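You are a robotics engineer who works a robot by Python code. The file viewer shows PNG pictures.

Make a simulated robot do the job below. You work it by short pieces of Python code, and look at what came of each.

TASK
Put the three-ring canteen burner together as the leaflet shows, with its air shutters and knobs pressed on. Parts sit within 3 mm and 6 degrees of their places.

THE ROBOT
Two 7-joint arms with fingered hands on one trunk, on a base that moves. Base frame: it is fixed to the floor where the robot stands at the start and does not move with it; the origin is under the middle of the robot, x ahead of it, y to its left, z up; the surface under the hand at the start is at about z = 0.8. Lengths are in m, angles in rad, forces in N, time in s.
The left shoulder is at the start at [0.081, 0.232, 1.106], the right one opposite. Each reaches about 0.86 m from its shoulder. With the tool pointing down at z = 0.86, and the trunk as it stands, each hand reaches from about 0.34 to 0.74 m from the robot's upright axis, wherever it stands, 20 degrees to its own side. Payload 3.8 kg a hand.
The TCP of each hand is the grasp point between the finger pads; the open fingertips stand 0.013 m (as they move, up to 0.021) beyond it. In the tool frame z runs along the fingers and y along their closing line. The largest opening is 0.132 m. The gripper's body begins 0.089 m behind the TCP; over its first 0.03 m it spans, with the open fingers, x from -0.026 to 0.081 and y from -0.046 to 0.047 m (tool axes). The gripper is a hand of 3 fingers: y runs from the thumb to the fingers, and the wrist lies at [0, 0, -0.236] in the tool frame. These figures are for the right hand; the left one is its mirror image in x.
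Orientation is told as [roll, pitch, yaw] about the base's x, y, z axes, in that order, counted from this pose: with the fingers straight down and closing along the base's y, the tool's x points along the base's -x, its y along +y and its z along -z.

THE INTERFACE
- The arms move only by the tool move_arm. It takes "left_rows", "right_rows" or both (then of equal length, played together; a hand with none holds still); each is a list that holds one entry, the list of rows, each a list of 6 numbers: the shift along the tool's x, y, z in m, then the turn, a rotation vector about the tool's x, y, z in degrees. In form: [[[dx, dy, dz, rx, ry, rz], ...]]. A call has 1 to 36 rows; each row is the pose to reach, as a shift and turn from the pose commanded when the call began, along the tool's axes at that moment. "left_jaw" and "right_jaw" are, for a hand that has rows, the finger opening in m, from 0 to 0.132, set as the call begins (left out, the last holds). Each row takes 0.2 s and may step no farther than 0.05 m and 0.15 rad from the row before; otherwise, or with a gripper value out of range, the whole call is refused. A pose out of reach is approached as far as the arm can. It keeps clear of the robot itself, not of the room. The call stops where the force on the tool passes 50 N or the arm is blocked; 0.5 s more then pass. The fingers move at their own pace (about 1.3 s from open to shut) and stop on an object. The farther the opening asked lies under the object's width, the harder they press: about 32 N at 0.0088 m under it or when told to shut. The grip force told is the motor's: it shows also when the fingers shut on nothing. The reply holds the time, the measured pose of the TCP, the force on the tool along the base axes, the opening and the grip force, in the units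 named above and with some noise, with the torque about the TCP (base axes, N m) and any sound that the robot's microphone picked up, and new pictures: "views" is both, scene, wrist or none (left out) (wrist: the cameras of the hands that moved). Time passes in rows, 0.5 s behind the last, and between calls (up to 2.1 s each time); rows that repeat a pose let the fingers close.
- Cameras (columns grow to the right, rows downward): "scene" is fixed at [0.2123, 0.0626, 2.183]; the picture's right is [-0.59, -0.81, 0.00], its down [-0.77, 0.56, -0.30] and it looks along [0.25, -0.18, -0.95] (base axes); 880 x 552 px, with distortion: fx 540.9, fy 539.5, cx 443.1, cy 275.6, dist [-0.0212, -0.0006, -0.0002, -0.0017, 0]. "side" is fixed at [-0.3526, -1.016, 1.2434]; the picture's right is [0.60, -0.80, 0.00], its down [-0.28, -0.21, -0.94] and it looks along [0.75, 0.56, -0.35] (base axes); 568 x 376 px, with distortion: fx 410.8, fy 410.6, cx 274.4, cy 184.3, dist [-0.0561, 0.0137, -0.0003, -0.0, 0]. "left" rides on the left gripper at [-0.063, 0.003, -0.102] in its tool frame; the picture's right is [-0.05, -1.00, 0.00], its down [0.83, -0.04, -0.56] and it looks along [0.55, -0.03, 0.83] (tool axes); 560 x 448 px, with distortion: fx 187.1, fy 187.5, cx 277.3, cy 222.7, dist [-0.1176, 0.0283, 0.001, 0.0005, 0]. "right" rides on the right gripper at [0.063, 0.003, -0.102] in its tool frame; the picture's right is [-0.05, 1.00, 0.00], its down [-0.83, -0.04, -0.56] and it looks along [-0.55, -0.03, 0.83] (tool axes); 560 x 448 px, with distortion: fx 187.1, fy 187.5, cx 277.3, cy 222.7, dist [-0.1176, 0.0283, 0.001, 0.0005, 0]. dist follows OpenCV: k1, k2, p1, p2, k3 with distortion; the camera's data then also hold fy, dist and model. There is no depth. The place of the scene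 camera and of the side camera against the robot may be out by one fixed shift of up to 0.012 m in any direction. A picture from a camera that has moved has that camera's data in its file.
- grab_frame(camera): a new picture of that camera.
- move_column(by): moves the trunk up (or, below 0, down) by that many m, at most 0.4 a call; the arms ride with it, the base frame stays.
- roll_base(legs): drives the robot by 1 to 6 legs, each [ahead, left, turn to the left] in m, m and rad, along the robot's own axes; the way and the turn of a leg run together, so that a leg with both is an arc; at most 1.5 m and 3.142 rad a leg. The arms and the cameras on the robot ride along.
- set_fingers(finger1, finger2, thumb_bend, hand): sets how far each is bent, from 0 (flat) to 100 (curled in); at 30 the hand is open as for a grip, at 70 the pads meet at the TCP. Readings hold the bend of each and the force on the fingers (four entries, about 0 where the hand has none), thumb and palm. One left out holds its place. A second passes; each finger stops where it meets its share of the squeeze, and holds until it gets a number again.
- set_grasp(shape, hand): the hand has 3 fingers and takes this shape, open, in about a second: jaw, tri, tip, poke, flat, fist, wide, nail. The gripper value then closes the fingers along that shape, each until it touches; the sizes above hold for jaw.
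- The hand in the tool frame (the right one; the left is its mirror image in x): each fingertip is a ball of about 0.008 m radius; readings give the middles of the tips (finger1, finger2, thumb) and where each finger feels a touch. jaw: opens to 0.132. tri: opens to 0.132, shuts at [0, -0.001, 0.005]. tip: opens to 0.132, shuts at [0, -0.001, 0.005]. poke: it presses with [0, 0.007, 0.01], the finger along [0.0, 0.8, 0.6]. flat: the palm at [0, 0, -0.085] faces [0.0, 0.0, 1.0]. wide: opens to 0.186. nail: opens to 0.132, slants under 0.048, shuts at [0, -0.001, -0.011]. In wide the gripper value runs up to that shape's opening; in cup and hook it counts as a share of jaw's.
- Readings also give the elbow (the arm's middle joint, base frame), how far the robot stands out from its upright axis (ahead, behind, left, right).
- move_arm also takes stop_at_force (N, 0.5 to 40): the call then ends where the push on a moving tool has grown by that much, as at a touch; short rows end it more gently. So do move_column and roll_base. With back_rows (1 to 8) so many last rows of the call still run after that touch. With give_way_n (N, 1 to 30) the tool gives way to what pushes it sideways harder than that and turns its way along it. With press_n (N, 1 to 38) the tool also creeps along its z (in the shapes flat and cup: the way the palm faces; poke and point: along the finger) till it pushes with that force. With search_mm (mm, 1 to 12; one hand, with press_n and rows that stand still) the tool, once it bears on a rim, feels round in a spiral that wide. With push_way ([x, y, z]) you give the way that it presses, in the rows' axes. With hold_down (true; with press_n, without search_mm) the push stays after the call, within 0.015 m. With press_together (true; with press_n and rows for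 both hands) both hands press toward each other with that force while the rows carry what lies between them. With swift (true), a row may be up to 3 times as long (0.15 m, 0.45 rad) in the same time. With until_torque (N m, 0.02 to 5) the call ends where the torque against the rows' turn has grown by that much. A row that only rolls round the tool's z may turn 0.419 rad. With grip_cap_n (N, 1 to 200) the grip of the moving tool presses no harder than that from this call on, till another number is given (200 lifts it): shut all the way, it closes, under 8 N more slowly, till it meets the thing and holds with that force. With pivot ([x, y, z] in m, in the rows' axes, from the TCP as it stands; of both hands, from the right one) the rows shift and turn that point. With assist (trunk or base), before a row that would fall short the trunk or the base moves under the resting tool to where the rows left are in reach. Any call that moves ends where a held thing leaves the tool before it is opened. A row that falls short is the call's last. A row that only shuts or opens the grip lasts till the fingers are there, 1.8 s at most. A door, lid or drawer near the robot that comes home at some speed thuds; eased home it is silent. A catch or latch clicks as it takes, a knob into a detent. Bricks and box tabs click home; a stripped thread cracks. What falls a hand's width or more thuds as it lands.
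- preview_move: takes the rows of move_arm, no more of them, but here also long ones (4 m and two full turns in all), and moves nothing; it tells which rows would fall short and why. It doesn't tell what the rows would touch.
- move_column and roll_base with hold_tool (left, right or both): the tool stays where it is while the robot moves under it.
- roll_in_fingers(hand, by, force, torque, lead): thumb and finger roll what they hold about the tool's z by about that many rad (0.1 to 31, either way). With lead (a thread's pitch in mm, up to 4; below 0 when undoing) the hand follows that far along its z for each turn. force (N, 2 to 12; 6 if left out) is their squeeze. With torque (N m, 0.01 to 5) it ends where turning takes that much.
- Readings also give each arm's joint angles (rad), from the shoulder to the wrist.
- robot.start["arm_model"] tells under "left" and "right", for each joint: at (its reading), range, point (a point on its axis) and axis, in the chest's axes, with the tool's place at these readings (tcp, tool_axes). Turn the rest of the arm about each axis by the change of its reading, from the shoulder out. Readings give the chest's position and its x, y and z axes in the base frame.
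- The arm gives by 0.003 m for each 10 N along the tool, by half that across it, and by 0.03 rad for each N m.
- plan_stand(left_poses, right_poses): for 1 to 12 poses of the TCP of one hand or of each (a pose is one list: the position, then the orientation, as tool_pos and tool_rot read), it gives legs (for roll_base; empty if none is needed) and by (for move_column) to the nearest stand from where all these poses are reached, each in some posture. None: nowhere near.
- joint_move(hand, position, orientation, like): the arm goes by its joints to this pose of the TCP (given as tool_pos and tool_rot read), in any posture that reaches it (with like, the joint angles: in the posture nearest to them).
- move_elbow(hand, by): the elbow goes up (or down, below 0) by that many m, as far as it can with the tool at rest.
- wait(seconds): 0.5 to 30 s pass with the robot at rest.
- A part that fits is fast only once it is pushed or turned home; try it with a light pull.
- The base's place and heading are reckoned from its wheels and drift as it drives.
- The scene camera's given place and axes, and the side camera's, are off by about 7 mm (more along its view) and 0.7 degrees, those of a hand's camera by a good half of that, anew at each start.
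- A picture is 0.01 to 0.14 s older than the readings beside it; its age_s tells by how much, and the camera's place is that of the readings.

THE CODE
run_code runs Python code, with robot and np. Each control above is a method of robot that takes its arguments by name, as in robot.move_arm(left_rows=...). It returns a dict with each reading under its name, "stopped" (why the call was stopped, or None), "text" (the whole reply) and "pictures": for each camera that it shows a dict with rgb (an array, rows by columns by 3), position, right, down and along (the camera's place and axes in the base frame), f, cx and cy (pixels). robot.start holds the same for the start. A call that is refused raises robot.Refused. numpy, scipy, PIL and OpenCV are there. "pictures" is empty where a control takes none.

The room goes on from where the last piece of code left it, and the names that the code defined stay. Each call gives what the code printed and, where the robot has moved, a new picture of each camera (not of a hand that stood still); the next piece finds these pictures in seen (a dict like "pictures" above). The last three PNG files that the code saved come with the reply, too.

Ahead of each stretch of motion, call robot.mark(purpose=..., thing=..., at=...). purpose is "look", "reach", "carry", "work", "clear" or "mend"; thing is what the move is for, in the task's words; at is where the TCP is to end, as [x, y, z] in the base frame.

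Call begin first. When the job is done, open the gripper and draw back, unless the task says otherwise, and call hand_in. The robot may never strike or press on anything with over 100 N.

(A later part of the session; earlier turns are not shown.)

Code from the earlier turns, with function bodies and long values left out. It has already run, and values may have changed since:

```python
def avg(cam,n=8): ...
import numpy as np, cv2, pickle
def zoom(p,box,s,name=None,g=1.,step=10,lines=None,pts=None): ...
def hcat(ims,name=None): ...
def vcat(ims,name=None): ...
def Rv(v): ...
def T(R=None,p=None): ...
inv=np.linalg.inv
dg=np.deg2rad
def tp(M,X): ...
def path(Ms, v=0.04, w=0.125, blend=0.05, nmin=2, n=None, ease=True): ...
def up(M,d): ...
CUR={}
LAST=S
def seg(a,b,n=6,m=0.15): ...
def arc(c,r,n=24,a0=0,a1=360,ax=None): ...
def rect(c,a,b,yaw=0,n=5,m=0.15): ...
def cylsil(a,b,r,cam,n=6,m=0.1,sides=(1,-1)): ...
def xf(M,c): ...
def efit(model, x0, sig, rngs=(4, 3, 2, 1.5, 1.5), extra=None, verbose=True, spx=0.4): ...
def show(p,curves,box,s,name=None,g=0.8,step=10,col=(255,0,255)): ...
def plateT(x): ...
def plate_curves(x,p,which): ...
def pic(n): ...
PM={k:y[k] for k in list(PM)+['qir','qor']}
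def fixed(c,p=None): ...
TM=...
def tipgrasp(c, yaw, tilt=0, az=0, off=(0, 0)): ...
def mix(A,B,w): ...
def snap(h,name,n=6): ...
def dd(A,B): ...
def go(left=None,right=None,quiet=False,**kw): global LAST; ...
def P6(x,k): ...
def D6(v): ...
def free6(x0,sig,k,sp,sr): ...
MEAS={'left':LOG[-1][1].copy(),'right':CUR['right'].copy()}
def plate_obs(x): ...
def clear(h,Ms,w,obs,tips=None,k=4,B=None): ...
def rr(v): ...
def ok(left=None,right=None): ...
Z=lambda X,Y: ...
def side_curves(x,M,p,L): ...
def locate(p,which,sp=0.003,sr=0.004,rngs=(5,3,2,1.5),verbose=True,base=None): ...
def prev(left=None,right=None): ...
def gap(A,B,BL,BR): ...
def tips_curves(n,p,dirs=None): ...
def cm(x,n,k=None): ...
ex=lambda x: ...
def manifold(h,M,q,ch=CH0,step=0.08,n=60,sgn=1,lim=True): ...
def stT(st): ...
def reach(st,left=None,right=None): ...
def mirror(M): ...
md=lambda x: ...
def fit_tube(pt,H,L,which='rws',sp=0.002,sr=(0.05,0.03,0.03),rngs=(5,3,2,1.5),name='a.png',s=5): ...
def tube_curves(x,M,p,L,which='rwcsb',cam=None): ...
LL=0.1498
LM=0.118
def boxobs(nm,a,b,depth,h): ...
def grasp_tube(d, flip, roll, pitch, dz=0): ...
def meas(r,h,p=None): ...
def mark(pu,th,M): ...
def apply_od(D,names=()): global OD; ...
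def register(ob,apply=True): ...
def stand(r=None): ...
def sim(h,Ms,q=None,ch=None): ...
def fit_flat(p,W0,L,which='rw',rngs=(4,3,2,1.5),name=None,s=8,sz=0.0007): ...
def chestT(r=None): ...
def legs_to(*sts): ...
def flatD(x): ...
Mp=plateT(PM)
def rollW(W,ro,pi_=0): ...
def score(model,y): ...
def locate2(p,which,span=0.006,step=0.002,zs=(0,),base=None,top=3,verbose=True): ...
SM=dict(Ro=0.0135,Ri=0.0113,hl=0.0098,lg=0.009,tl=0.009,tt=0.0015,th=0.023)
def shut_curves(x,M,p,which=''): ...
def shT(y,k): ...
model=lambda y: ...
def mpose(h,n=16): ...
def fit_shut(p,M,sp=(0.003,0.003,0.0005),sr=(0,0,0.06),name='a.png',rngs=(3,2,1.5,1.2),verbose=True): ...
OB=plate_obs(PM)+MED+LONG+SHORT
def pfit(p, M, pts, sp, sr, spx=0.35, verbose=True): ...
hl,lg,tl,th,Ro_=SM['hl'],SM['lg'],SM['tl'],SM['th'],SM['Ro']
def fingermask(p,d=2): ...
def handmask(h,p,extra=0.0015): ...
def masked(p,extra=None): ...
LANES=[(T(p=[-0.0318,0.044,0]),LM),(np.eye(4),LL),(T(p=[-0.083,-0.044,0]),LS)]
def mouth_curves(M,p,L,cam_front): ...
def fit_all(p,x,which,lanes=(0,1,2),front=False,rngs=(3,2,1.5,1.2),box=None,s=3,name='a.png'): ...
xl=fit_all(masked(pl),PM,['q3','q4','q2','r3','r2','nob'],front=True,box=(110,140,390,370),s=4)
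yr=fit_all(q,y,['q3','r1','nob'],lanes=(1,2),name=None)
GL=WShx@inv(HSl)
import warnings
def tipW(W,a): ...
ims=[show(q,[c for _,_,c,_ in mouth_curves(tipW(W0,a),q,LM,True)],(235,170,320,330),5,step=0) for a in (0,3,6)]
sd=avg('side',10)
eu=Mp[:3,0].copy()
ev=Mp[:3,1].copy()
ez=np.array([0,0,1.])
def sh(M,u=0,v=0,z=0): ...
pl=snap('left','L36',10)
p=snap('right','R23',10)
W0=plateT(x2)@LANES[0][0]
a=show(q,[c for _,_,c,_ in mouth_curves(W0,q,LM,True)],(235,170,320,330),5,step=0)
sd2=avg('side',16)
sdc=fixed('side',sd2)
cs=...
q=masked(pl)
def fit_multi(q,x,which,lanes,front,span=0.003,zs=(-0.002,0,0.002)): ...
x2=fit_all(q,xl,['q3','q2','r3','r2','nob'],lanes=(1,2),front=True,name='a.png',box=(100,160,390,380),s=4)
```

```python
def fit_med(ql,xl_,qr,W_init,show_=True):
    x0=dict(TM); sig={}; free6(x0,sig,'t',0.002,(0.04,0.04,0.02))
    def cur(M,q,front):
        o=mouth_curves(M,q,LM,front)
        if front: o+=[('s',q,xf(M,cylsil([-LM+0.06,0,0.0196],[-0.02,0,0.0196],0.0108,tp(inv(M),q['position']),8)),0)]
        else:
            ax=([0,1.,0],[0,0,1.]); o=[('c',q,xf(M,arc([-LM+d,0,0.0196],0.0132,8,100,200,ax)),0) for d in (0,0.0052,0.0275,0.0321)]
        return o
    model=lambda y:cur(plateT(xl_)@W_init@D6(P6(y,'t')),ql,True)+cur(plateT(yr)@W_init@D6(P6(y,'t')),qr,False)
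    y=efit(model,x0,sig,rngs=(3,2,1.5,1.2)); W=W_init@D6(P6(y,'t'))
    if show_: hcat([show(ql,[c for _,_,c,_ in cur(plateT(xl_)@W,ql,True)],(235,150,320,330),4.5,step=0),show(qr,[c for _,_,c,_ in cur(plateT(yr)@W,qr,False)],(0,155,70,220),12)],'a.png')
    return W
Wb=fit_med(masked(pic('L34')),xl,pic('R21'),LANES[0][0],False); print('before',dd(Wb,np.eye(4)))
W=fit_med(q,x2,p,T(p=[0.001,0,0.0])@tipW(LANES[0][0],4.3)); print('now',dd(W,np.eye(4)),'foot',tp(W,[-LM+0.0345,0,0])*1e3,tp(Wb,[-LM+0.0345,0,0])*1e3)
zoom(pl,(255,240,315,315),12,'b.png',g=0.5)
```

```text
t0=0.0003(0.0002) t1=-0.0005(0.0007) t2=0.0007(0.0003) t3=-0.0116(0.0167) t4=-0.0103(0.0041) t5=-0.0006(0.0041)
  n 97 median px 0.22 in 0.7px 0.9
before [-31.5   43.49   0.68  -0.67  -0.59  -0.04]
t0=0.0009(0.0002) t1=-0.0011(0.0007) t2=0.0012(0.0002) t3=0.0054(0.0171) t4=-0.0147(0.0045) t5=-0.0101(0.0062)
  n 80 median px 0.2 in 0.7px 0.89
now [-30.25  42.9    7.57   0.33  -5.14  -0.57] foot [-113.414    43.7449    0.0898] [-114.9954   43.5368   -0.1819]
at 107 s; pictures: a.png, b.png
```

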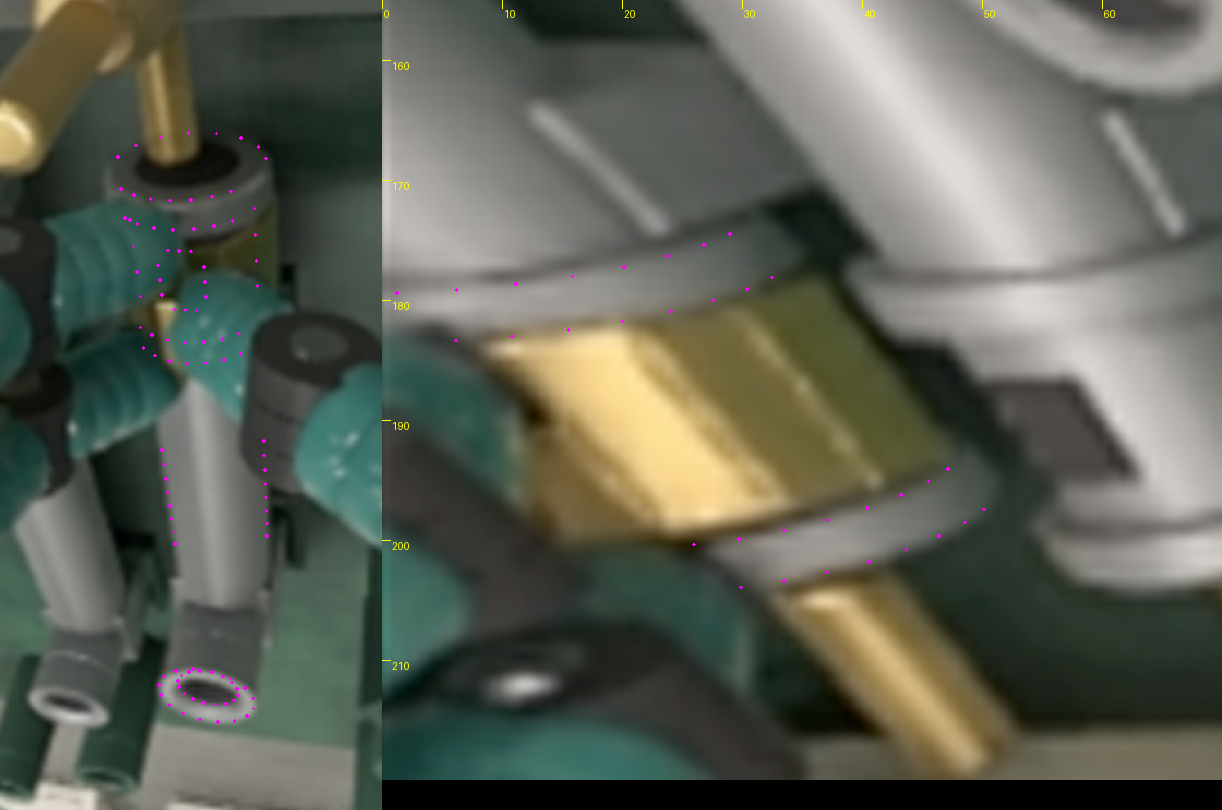

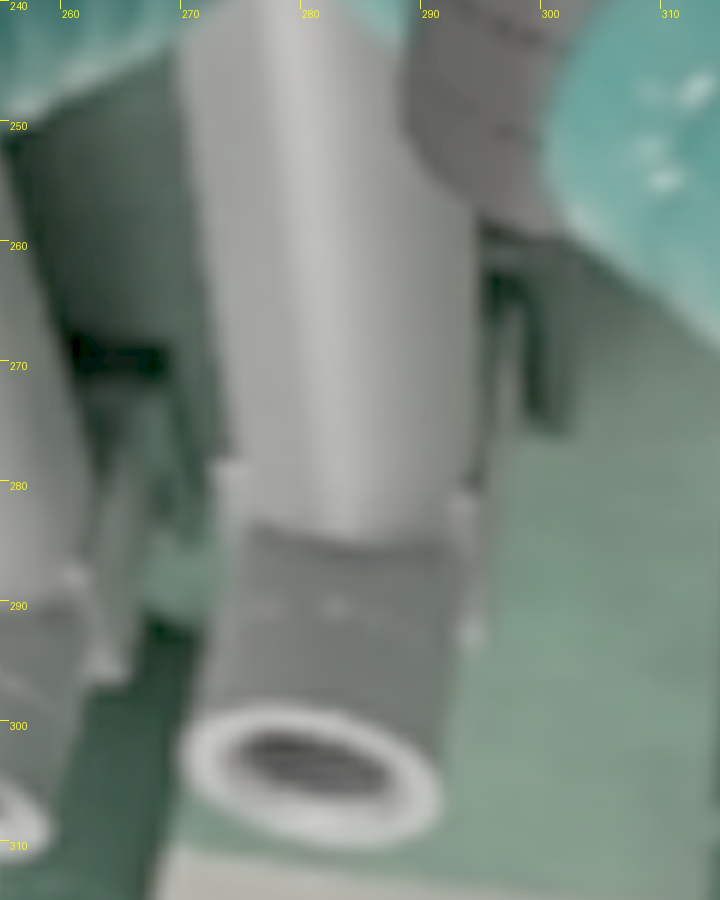

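```python
c=CUR['left']
mark('mend','medium mixing tube',sh(c,-0.0012,0.0002,0.004))
r=go(left=[sh(c,-0.0008,0.0002,0.001),sh(c,-0.0014,0.0002,0.0025),sh(c,-0.0012,0.0002,0.004)])
print(LAST['left_touch'])
pl=snap('left','L37',10); p=snap('right','R24',10); q=masked(pl)
x2=fit_all(q,x2,['q3','q2','r3','r2','nob'],lanes=(1,2),front=True,name=None); print(dd(plateT(x2),Mp))
best=None
for a in (0,2,4):
    W=fit_med(q,x2,p,tipW(LANES[0][0],a),a==0); print('now',dd(W,np.eye(4)))
zoom(p,(0,155,70,220),12,'b.png',g=0.7)
```

```text
t=108.2 stopped: None
  left pos [0.4127, 0.2392, 0.8651] rot [0.186, 0.161, 2.85] F [0.2, -0.4, -0.1] M [-0.02, 0.01, 0.05] w 0.0 g 20.1
     q [1.848, 1.466, -1.522, 2.274, -1.569, 1.056, 2.546] elbow [0.2737, 0.5545, 1.172] ff [14.8, 8.3, 0.0, 0.0, 18.0, 0.1]
  > left joints allow a turn about the tool's z of: [5.411, -0.349]
     meas [0.4053 0.2496 0.8654] minus goal [ 1.6   0.48 -0.01 -0.11 -0.33  0.06] 
[[-0.0061, 0.0067, 0.0136], [0.0109, 0.0011, 0.0042], [0.001, -0.0028, 0.0066]]
px=0.5309(0.0003) py=0.1809(0.0004) pz=0.8163(0.0002) pa=-0.1569(0.0027) prx=-0.0009(0.0032) pry=-0.0022(0.0020) du1=-0.0001(0.0003) dv1=-0.0002(0.0003) du2=-0.0001(0.0003) dv2=0.0001(0.0003)
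  n 158 median px 0.29 in 0.7px 0.83
[-1.46  0.87 -0.12 -0.05 -0.13 -0.38]
t0=-0.0001(0.0002) t1=-0.0011(0.0006) t2=0.0011(0.0002) t3=-0.0012(0.0154) t4=-0.0124(0.0041) t5=-0.0083(0.0044)
  n 77 median px 0.17 in 0.7px 0.96
now [-31.92  42.91   1.12  -0.07  -0.71  -0.48]
t0=-0.0001(0.0002) t1=-0.0011(0.0006) t2=-0.0017(0.0002) t3=-0.0006(0.0160) t4=0.0217(0.0041) t5=-0.0082(0.0043)
  n 77 median px 0.18 in 0.7px 0.96
now [-31.92  42.93   1.16  -0.03  -0.76  -0.47]
t0=0.0011(0.0002) t1=-0.0001(0.0006) t2=-0.0008(0.0004) t3=-0.0046(0.0165) t4=-0.0061(0.0052) t5=0.0087(0.0045)
  n 74 median px 0.23 in 0.7px 0.88
now [-30.88  43.93   5.07  -0.28  -4.35   0.49]
at 108 s; pictures: scene, left, side, a.png, b.png
```

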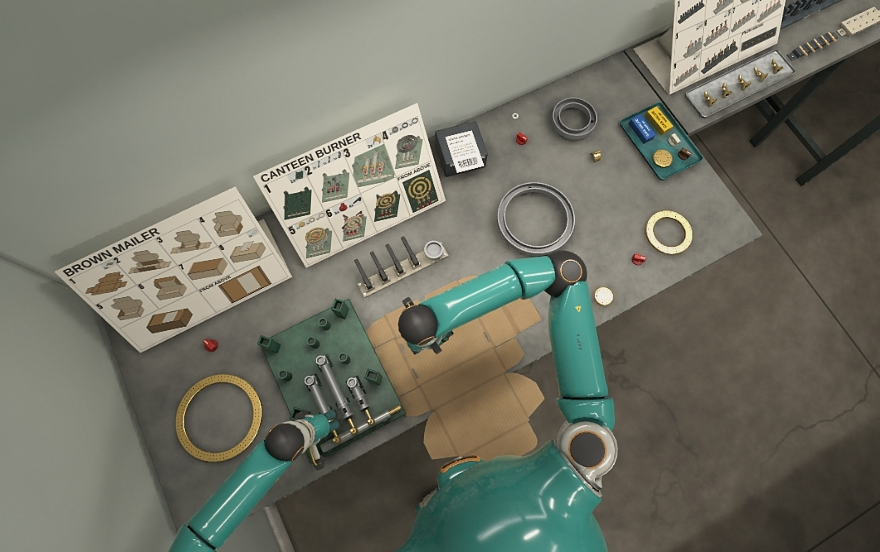

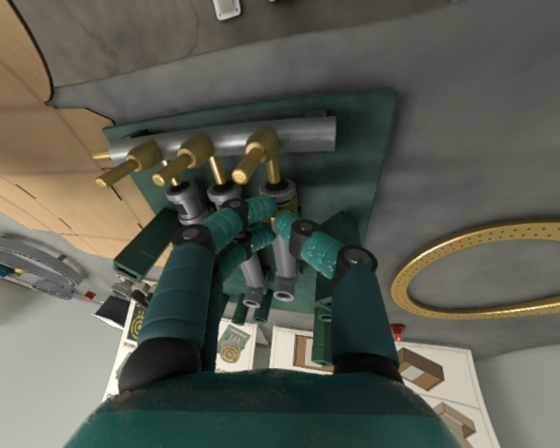

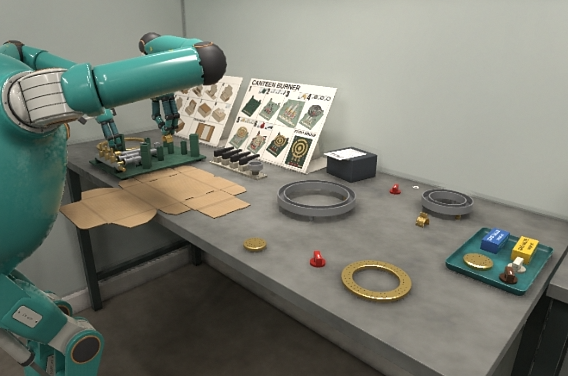

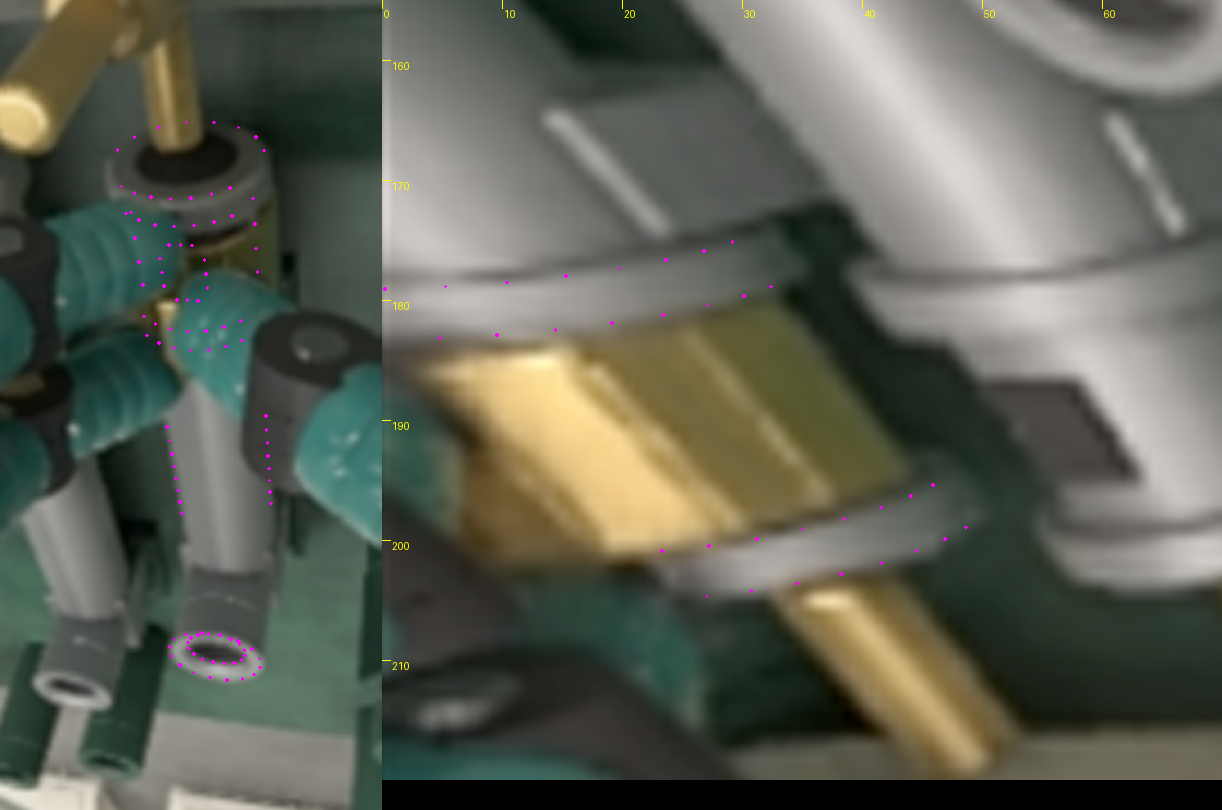

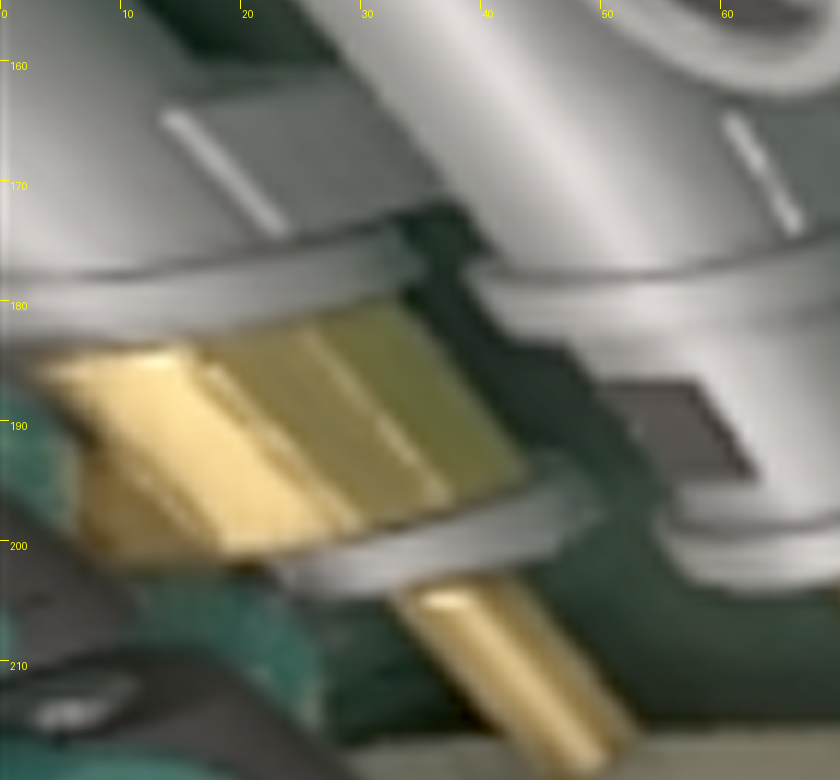

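```python
print(dd(CUR['left'],GL))
P=[sh(GL,u*1e-3,0.0004,z*1e-3) for u,z in ((0.6,2.5),(1.7,1),(2.7,-0.5),(3.6,-2),(4.4,-3.5),(5.2,-5))]
mark('work','air shutter',P[-1])
r=go(left=P,stop_at_force=22)
print(LAST['left_touch'])
pl=snap('left','L38',10); p=snap('right','R25',10); q=masked(pl)
x2=fit_all(q,dict(x2,px=x2['px']+0.001,pz=x2['pz']-0.002),['q3','q2','r3','r2','nob'],lanes=(1,2),front=True,name=None,rngs=(5,3,2,1.5)); print(dd(plateT(x2),Mp))
for a in (0,3):
    W=fit_med(q,x2,p,tipW(LANES[0][0],a),a==0); print('now',dd(W,np.eye(4)))
zoom(p,(0,155,70,220),12,'b.png',g=0.7)
```

```text
[-0.11  0.62  4.5   0.    0.    0.  ]
t=109.8 stopped: None
  left pos [0.4127, 0.2381, 0.8623] rot [0.192, 0.154, 2.852] F [-8.0, 5.3, 17.0] M [-0.02, 0.34, -0.02] w 0.0004 g 20.1
     q [1.838, 1.45, -1.522, 2.253, -1.566, 1.052, 2.538] elbow [0.2796, 0.5526, 1.1704] ff [33.9, 8.9, 0.0, 0.0, 23.3, 0.0]
  > left joints allow a turn about the tool's z of: [5.411, -0.349]
     meas [0.4054 0.2485 0.8617] minus goal [-3.6   0.35  5.83 -0.24  0.09  0.05] RESYNC
[[-0.011, 0.0055, 0.0128], [0.0111, 0.0012, 0.0042], [0.0011, -0.0041, 0.007]]
px=0.5320(0.0003) py=0.1825(0.0004) pz=0.8170(0.0002) pa=-0.1562(0.0027) prx=-0.0012(0.0031) pry=-0.0048(0.0020) du1=-0.0002(0.0003) dv1=-0.0003(0.0003) du2=-0.0002(0.0003) dv2=0.0001(0.0003)
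  n 164 median px 0.37 in 0.7px 0.76
[-0.36  2.45  0.61 -0.07 -0.28 -0.34]
t0=0.0021(0.0002) t1=-0.0010(0.0007) t2=0.0025(0.0003) t3=0.0035(0.0175) t4=-0.0326(0.0046) t5=0.0042(0.0064)
  n 79 median px 0.2 in 0.7px 0.85
now [-29.67  43.02   2.5    0.2   -1.87   0.24]
t0=0.0024(0.0002) t1=-0.0010(0.0007) t2=-0.0016(0.0002) t3=0.0025(0.0166) t4=-0.0014(0.0043) t5=0.0074(0.0060)
  n 80 median px 0.19 in 0.7px 0.88
now [-29.42  43.02   2.88   0.13  -3.08   0.43]
at 110 s; pictures: scene, left, side, a.png, b.png
```

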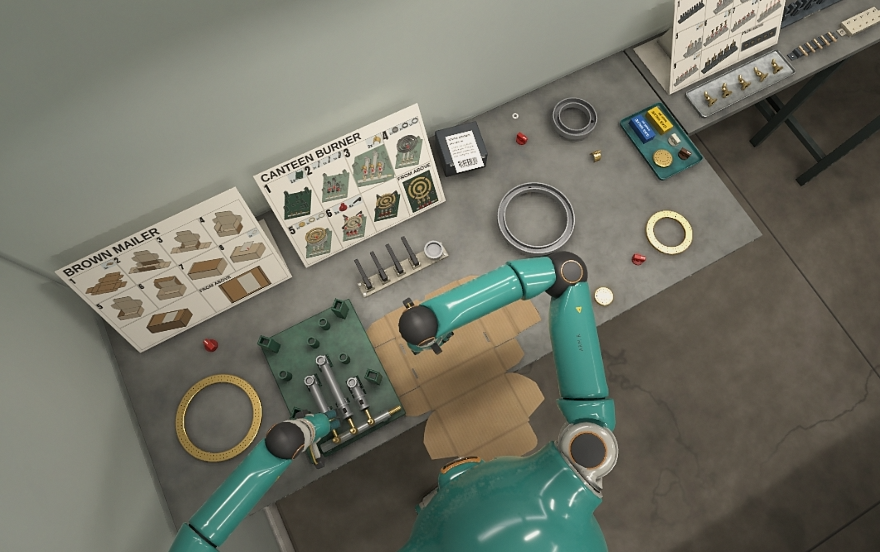

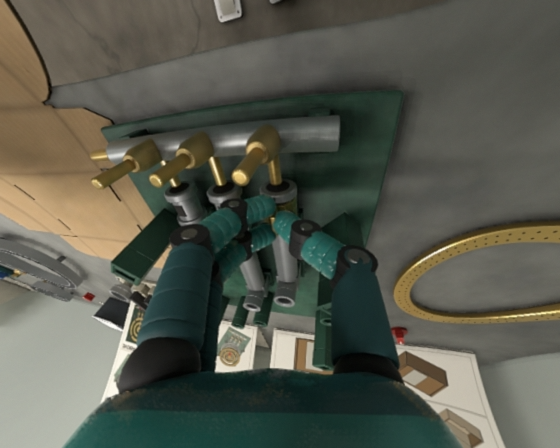

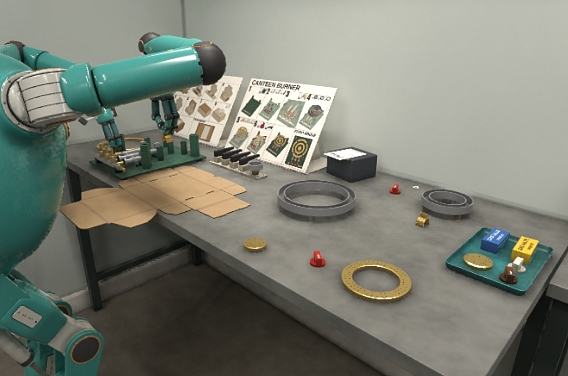

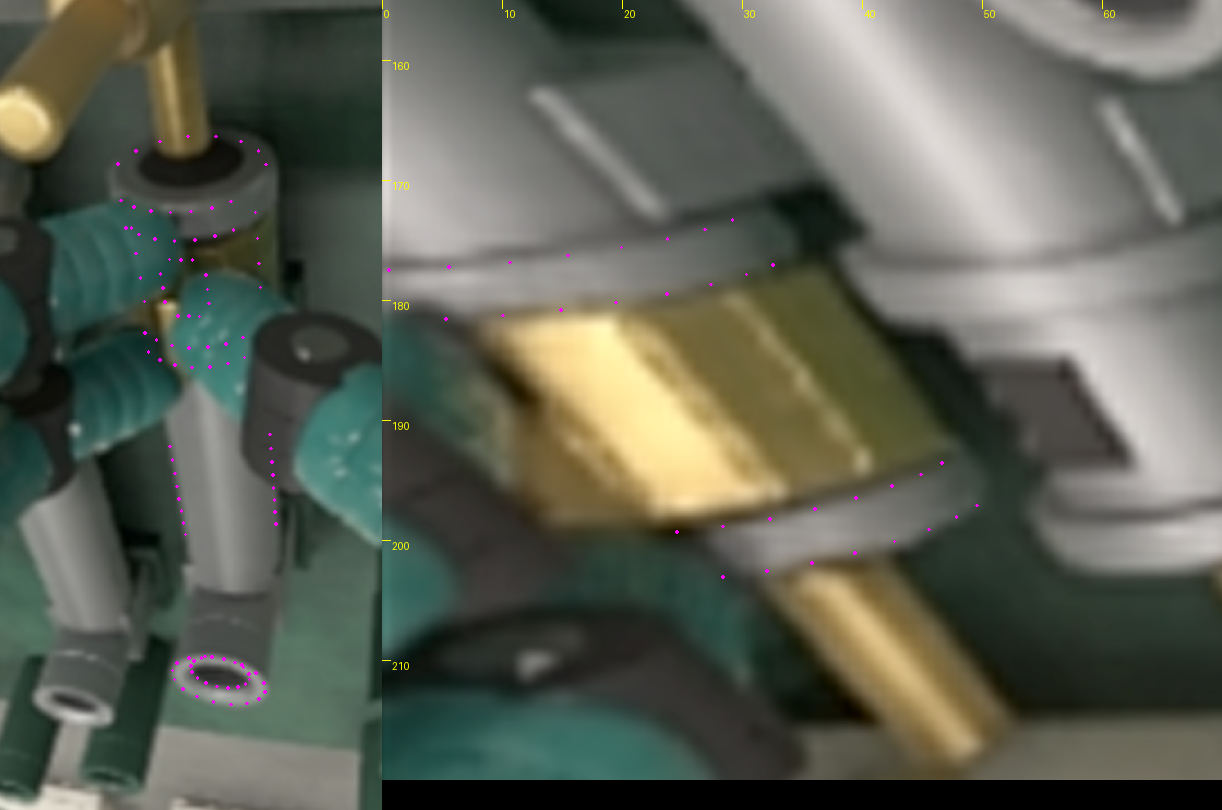

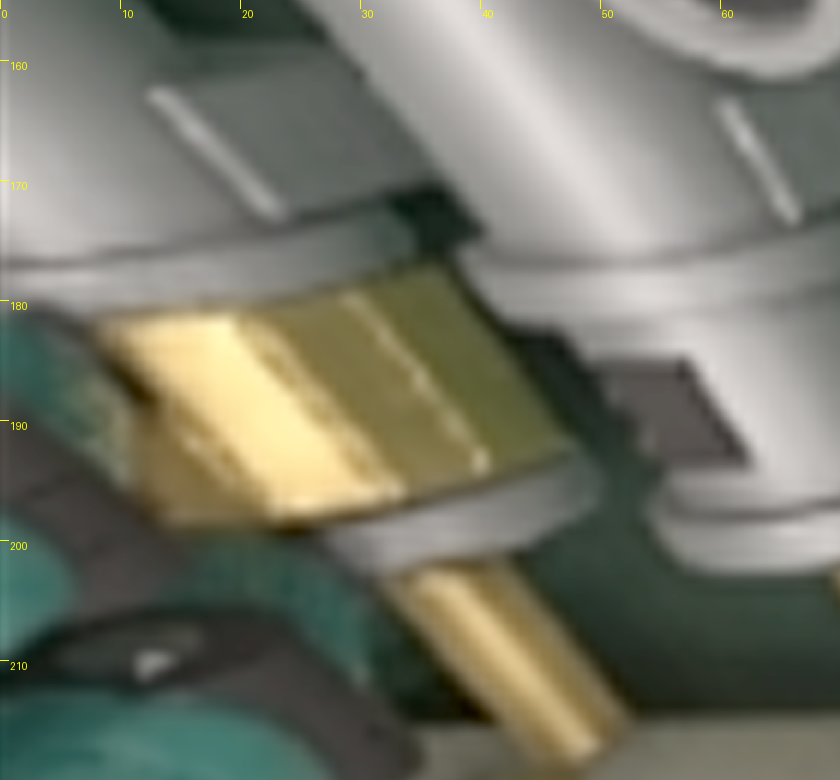

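```python
CUR['left']=P[-1].copy()
P=[sh(GL,u*1e-3,0.0004,z*1e-3) for u,z in ((2.7,-1.5),(0.8,1.5),(0.3,4.5))]
r=go(left=P)
print(LAST['left_touch'])
pl=snap('left','L39',10); p=snap('right','R26',10); q=masked(pl)
x2=fit_all(q,xl,['q3','q2','r3','r2','nob'],lanes=(1,2),front=True,name=None,rngs=(5,3,2,1.5)); print(dd(plateT(x2),Mp))
hcat([zoom(pic(n),(0,155,70,220),9,g=0.7) for n in ('R24','R26')],'b.png')
```

```text
t=110.6 stopped: None
  left pos [0.4115, 0.2377, 0.8652] rot [0.187, 0.161, 2.853] F [0.2, 0.1, -0.1] M [-0.01, 0.02, -0.01] w 0.0004 g 20.1
     q [1.843, 1.463, -1.515, 2.272, -1.571, 1.059, 2.55] elbow [0.277, 0.5535, 1.1699] ff [16.4, 9.8, 0.0, 0.0, 18.1, 0.0]
  > left joints allow a turn about the tool's z of: [5.411, -0.349]
     meas [0.4049 0.2483 0.8653] minus goal [ 0.68 -0.54 -0.06 -0.1  -0.36  0.14] 
[[-0.0069, 0.0062, 0.0138], [0.0106, 0.0008, 0.0042], [0.0002, -0.0027, 0.0069]]
px=0.5315(0.0003) py=0.1818(0.0004) pz=0.8166(0.0002) pa=-0.1577(0.0026) prx=-0.0008(0.0032) pry=-0.0036(0.0020) du1=-0.0001(0.0003) dv1=-0.0003(0.0003) du2=-0.0002(0.0003) dv2=0.0001(0.0003)
  n 179 median px 0.37 in 0.7px 0.67
[-0.89  1.82  0.23 -0.05 -0.21 -0.43]
at 111 s; pictures: scene, left, side, b.png
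```

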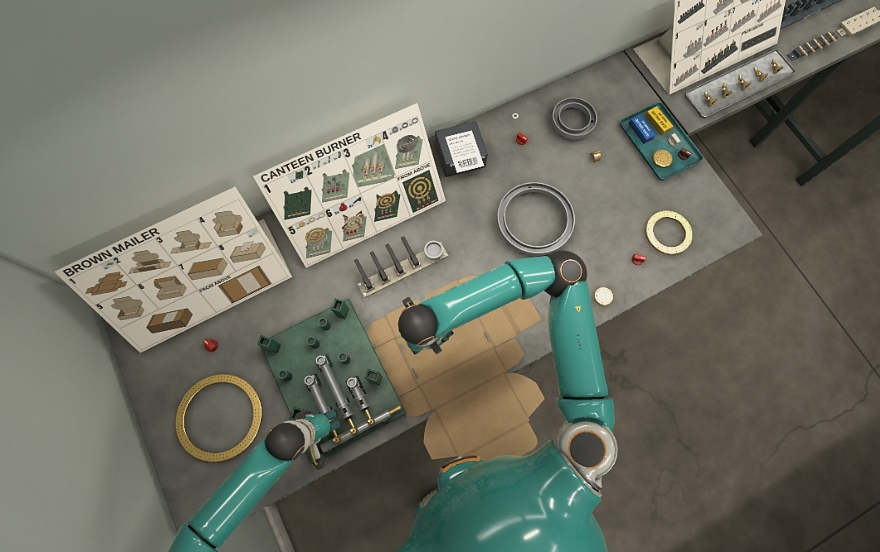

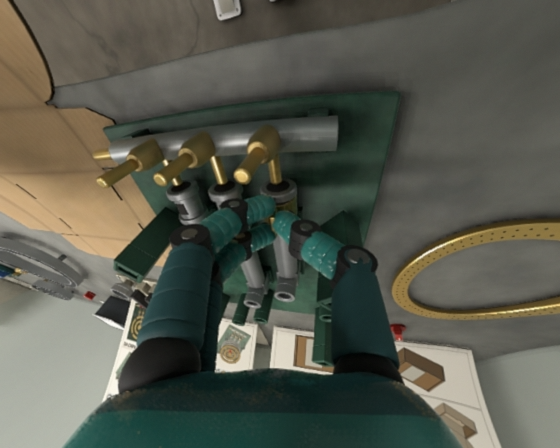

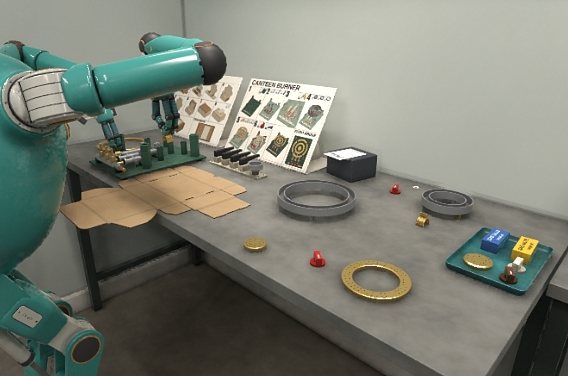

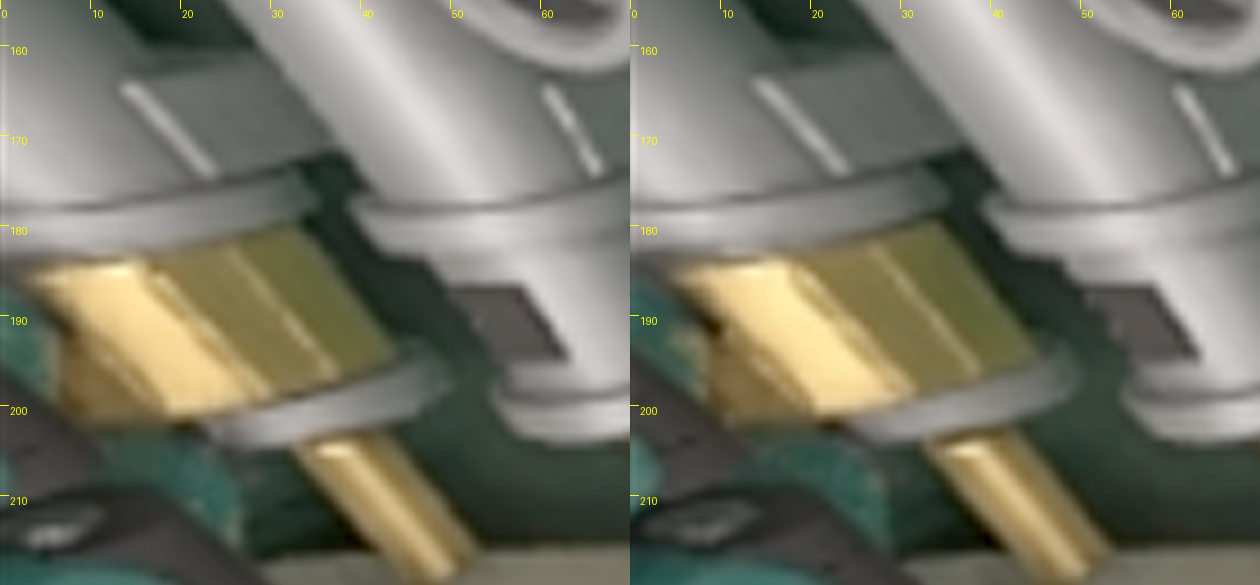

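```python
WShx=plateT(xl)@T(p=[-0.1336,0.0443,0.0196]); WShx=T(p=[0.0005,0,-0.0010])@WShx
psi=180+np.rad2deg(PM['pa'])
def pressT(W,dz): return tipgrasp(W[:3,3]+[0,0,SM['th']+dz],psi,0,0)
A=pressT(WShx,0.012); print(dd(A,CUR['left']))
c=CUR['left']; P=[up(c,-0.001),up(c,-0.001)]+path([up(c,-0.001),up(mix(c,A,0.15),0.006),A],v=0.008,w=0.07,blend=0.005)
print(len(P),clear('left',P,0.012,OB,None,4)); ok(left=P)
mark('work','air shutter',A)
r=go(left=P,left_jaw=0.012)
pl=snap('left','L40',10); p=snap('right','R27',10); q=masked(pl)
x2=fit_all(q,xl,['q3','q4','q2','r3','r2','nob'],lanes=(1,2),front=True,name=None,rngs=(5,3,2,1.5)); print(dd(plateT(x2),Mp))
S2=fit_shut(q,plateT(x2)@T(p=[-0.1336,0.044,0.0196]),sp=(0.001,0.001,0.002),sr=(0.15,0.03,0.03)); print(dd(inv(plateT(x2))@S2,np.eye(4)))
W0=plateT(yr)@T(p=[-0.1336,0.044,0.0196]); pp=dict(p,M0=W0)
show(pp,[c for _,_,c,_ in shut_curves(SM,W0,pp)],(0,155,70,220),12,'b.png')
```

```text
[ 1.98 -2.68 10.1  12.34  6.29  8.71]
9 [('medcol', 4.3), ('medtube', 6.8), ('q4', 8.2), ('noz', 13.4)]
every row is in reach
t=112.9 stopped: None
  left pos [0.4135, 0.2357, 0.8765] rot [-0.002, 0.002, 2.987] F [0.0, 0.2, 0.7] M [-0.01, -0.05, 0.0] w 0.0122 g 0.0
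     q [1.939, 1.272, -1.543, 2.154, -1.491, 1.323, 2.763] elbow [0.3163, 0.5122, 1.1823] ff [0.0, 0.0, 0.1, 0.0, 0.0, 0.0]
  > left joints allow a turn about the tool's z of: [5.76, -0.175]
     meas [0.4066 0.2462 0.8753] minus goal [ 0.4   0.04 -0.15  0.13 -0.2  -0.08] 
px=0.5321(0.0002) py=0.1808(0.0003) pz=0.8168(0.0002) pa=-0.1566(0.0020) prx=-0.0026(0.0023) pry=-0.0002(0.0019) du1=-0.0000(0.0002) dv1=-0.0001(0.0003) du2=-0.0002(0.0002) dv2=0.0001(0.0003)
  n 190 median px 0.35 in 0.7px 0.78
[-0.34  0.74  0.4  -0.15 -0.01 -0.37]
t0=-0.0001(0.0007) t1=-0.0011(0.0003) t2=-0.0010(0.0013) t3=-0.0961(0.0164) t4=0.0015(0.0255) t5=0.0096(0.0189)
  n 30 median px 0.27 in 0.7px 0.77
[-133.72   42.94   18.59   -5.51    0.08    0.55]
at 113 s; pictures: scene, left, side, a.png, b.png
```

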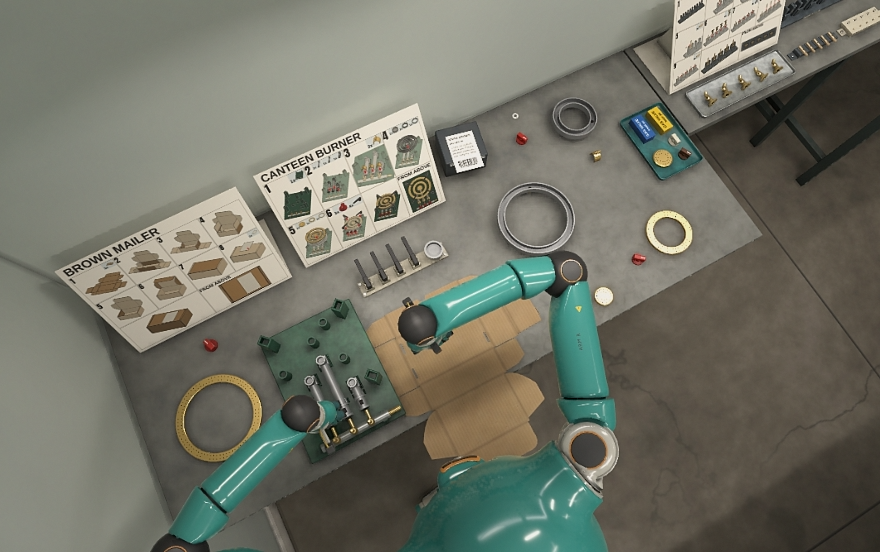

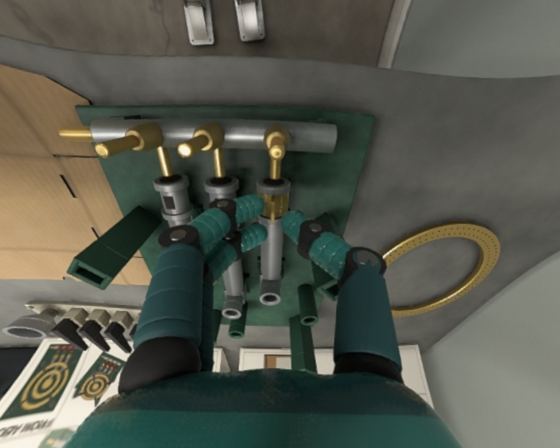

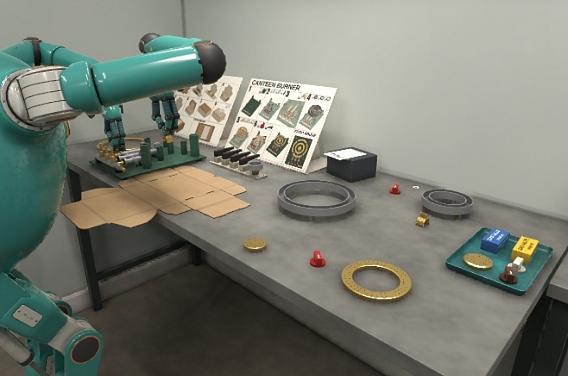

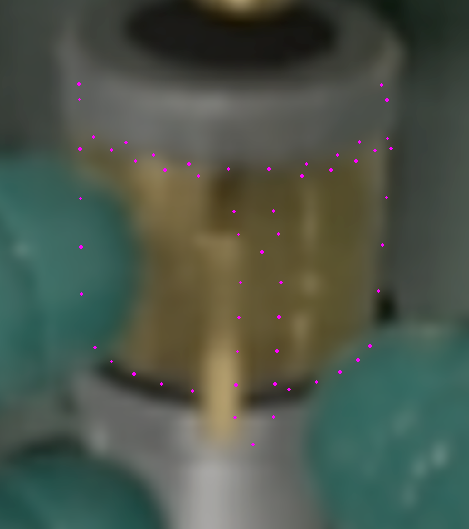

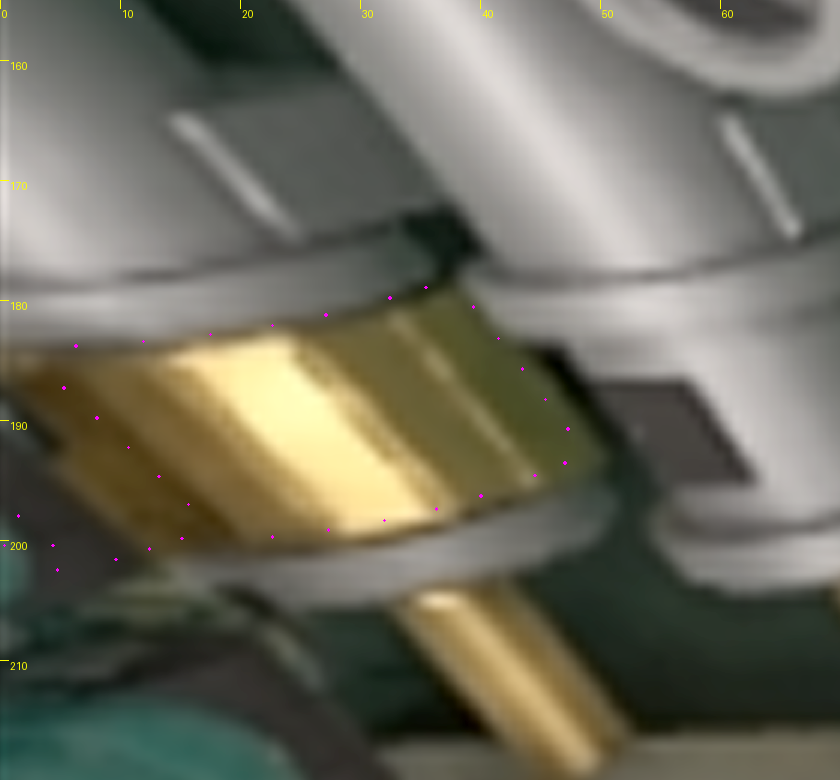

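```python
def fit_mouth(q,W,L,front=True,noshut=False,sp=(0.0015,0.0015,0.001),sr=(0.02,0.01,0.01)):
    x0={}; sig={}; free6(x0,sig,'t',sp,sr); ax=([0,1.,0],[0,0,1.])
    def cur(y):
        M=W@T(p=[-L+0.016,0,0])@D6(P6(y,'t'))@T(p=[L-0.016,0,0]); o=[]
        for d in (0,TM['c1'],TM['c2'],TM['c3']): o.append((arc([-L+d,0,0.0196],0.0132,9,20,160,ax),0))
        if front: o.append((arc([-L,0,0.0196],0.0132,10,170,370,ax),0))
        cam=tp(inv(M),q['position'])
        o+=[(cylsil([-L,0,0.0196],[-L+0.032,0,0.0196],0.0132,cam,7,0.05),0)] if not noshut else [(cylsil([-L+0.007,0,0.0196],[-L+0.027,0,0.0196],0.0108,cam,5),0),(rect([-L+(TM['w0']+TM['w1'])/2,0,0.0304],(TM['w1']-TM['w0'])/2,TM['ww'],0,3,0.25),1)]
        if L>0.08: o.append((cylsil([-L+0.05,0,0.0196],[-0.02,0,0.0196],0.0108,cam,8),0))
        o+=[(arc([0,0,TM['rh']],TM['rr'],16),0),(arc([0,0,TM['rh']-TM['chr']],TM['ri'],16),1)]
        return M,[('m',q,xf(M,c),pol) for c,pol in o]
    y=efit(lambda y:cur(y)[1],x0,sig,rngs=(3,2,1.5,1.2)); M,o=cur(y); return M,[c for _,_,c,_ in o]
Wt,cs=fit_mouth(q,plateT(x2)@LANES[0][0],LM); print(dd(inv(plateT(x2))@Wt,np.eye(4)))
Wsx=Wt@T(p=[-LM+0.01635,0,0.0196]); qq=dict(q,M0=Wsx)
tab=[seg([-tl,s*SM['tt'],th],[tl,s*SM['tt'],th],6,0) for s in (1,-1)]
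hcat([show(q,cs,(245,170,305,240),11),show(q,[xf(Wsx,c) for c in tab],(245,170,305,240),11)],'a.png')
print('tab top in tool',tp(inv(CUR['left'])@Wsx,[0,0,th])*1e3)
```

```text
t0=-0.0006(0.0005) t1=-0.0013(0.0003) t2=0.0004(0.0007) t3=-0.0076(0.0130) t4=-0.0056(0.0052) t5=0.0046(0.0037)
  n 77 median px 0.26 in 0.7px 0.82
[-32.37  43.2    0.92  -0.43  -0.32   0.26]
tab top in tool [ 0.2501  1.8366 16.1576]
at 113 s; pictures: a.png
```

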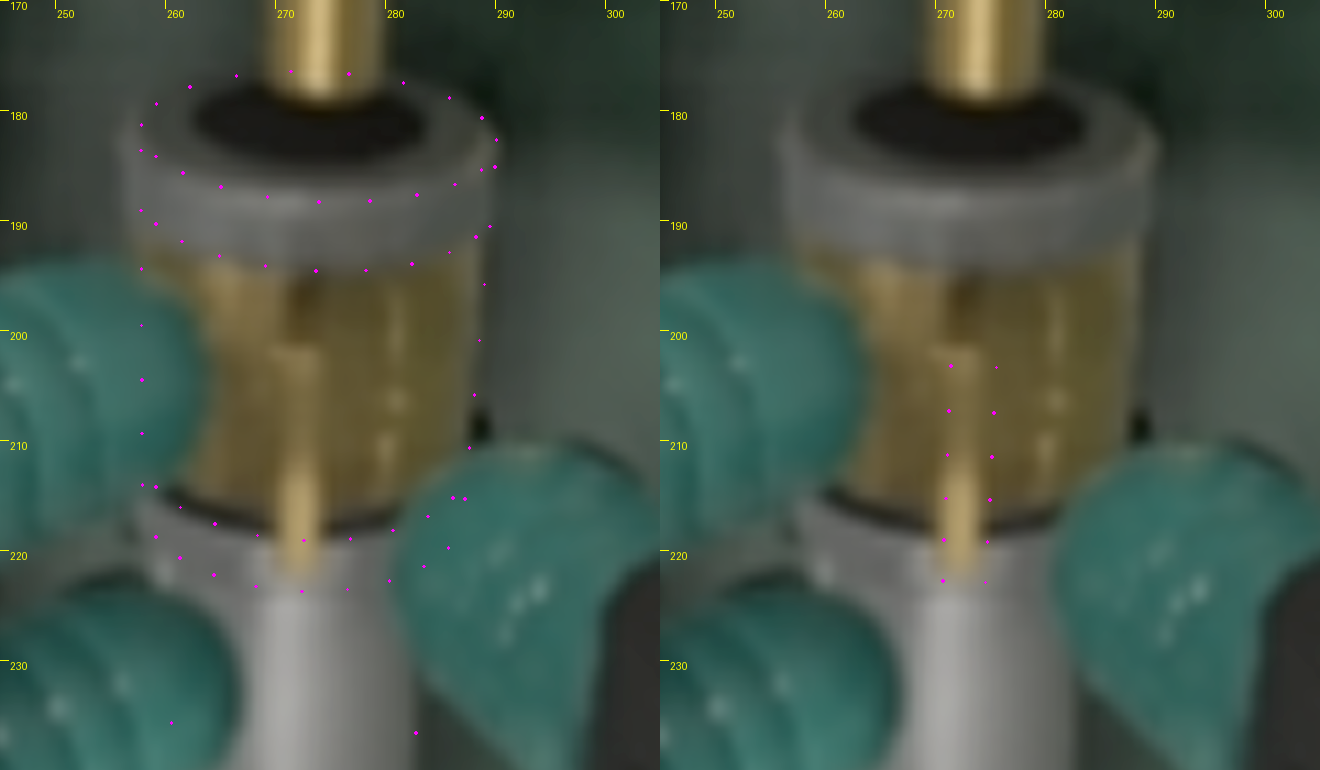

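```python
A=CUR['left']@T(p=[-0.0007,0.0029,0.0071])
P=[sh(A,u*1e-3,0,z*1e-3) for u,z in ((-0.8,5.5),(-0.8,2.5),(-0.3,0.5),(0.8,-1.5),(2,-3.5),(3.2,-5.5),(4.2,-7.5),(4.6,-8.5))]
mark('work','air shutter',P[-1])
r=go(left=P,left_jaw=0.0,grip_cap_n=200,stop_at_force=26)
if r['stopped'] is None: CUR['left']=P[-1].copy()
print(LAST['left_touch'],LAST['left_fingertips'],dd(MEAS['left'],A))
pl=snap('left','L41',8); p=snap('right','R28',8)
hcat([zoom(pl,(235,170,320,330),5,g=0.7),zoom(p,(0,155,70,220),12,g=0.7)],'b.png')
```

```text
t=114.8 stopped: None
  left pos [0.4144, 0.2329, 0.8685] rot [-0.007, 0.006, 2.988] F [-9.7, 7.2, 23.6] M [0.11, 0.05, 0.05] w 0.0 g 32.1
     q [1.925, 1.25, -1.545, 2.136, -1.506, 1.319, 2.77] elbow [0.324, 0.5087, 1.1785] ff [0.1, 0.0, 0.0, 0.0, 38.8, 0.1]
  > left joints allow a turn about the tool's z of: [5.76, -0.175]
  > heard: snap
     meas [0.4076 0.2434 0.8692] minus goal [-1.99  0.67  9.3   0.27 -0.41 -0.04] RESYNC
[None, None, [0.001, -0.0019, 0.009]] [[-0.0126, 0.0019, 0.0039], [0.0126, 0.0019, 0.0046], [-0.0005, -0.0024, 0.0023]] [ 2.55 -0.02  0.8   0.27 -0.41 -0.04]
at 115 s; pictures: scene, left, side, b.png
```

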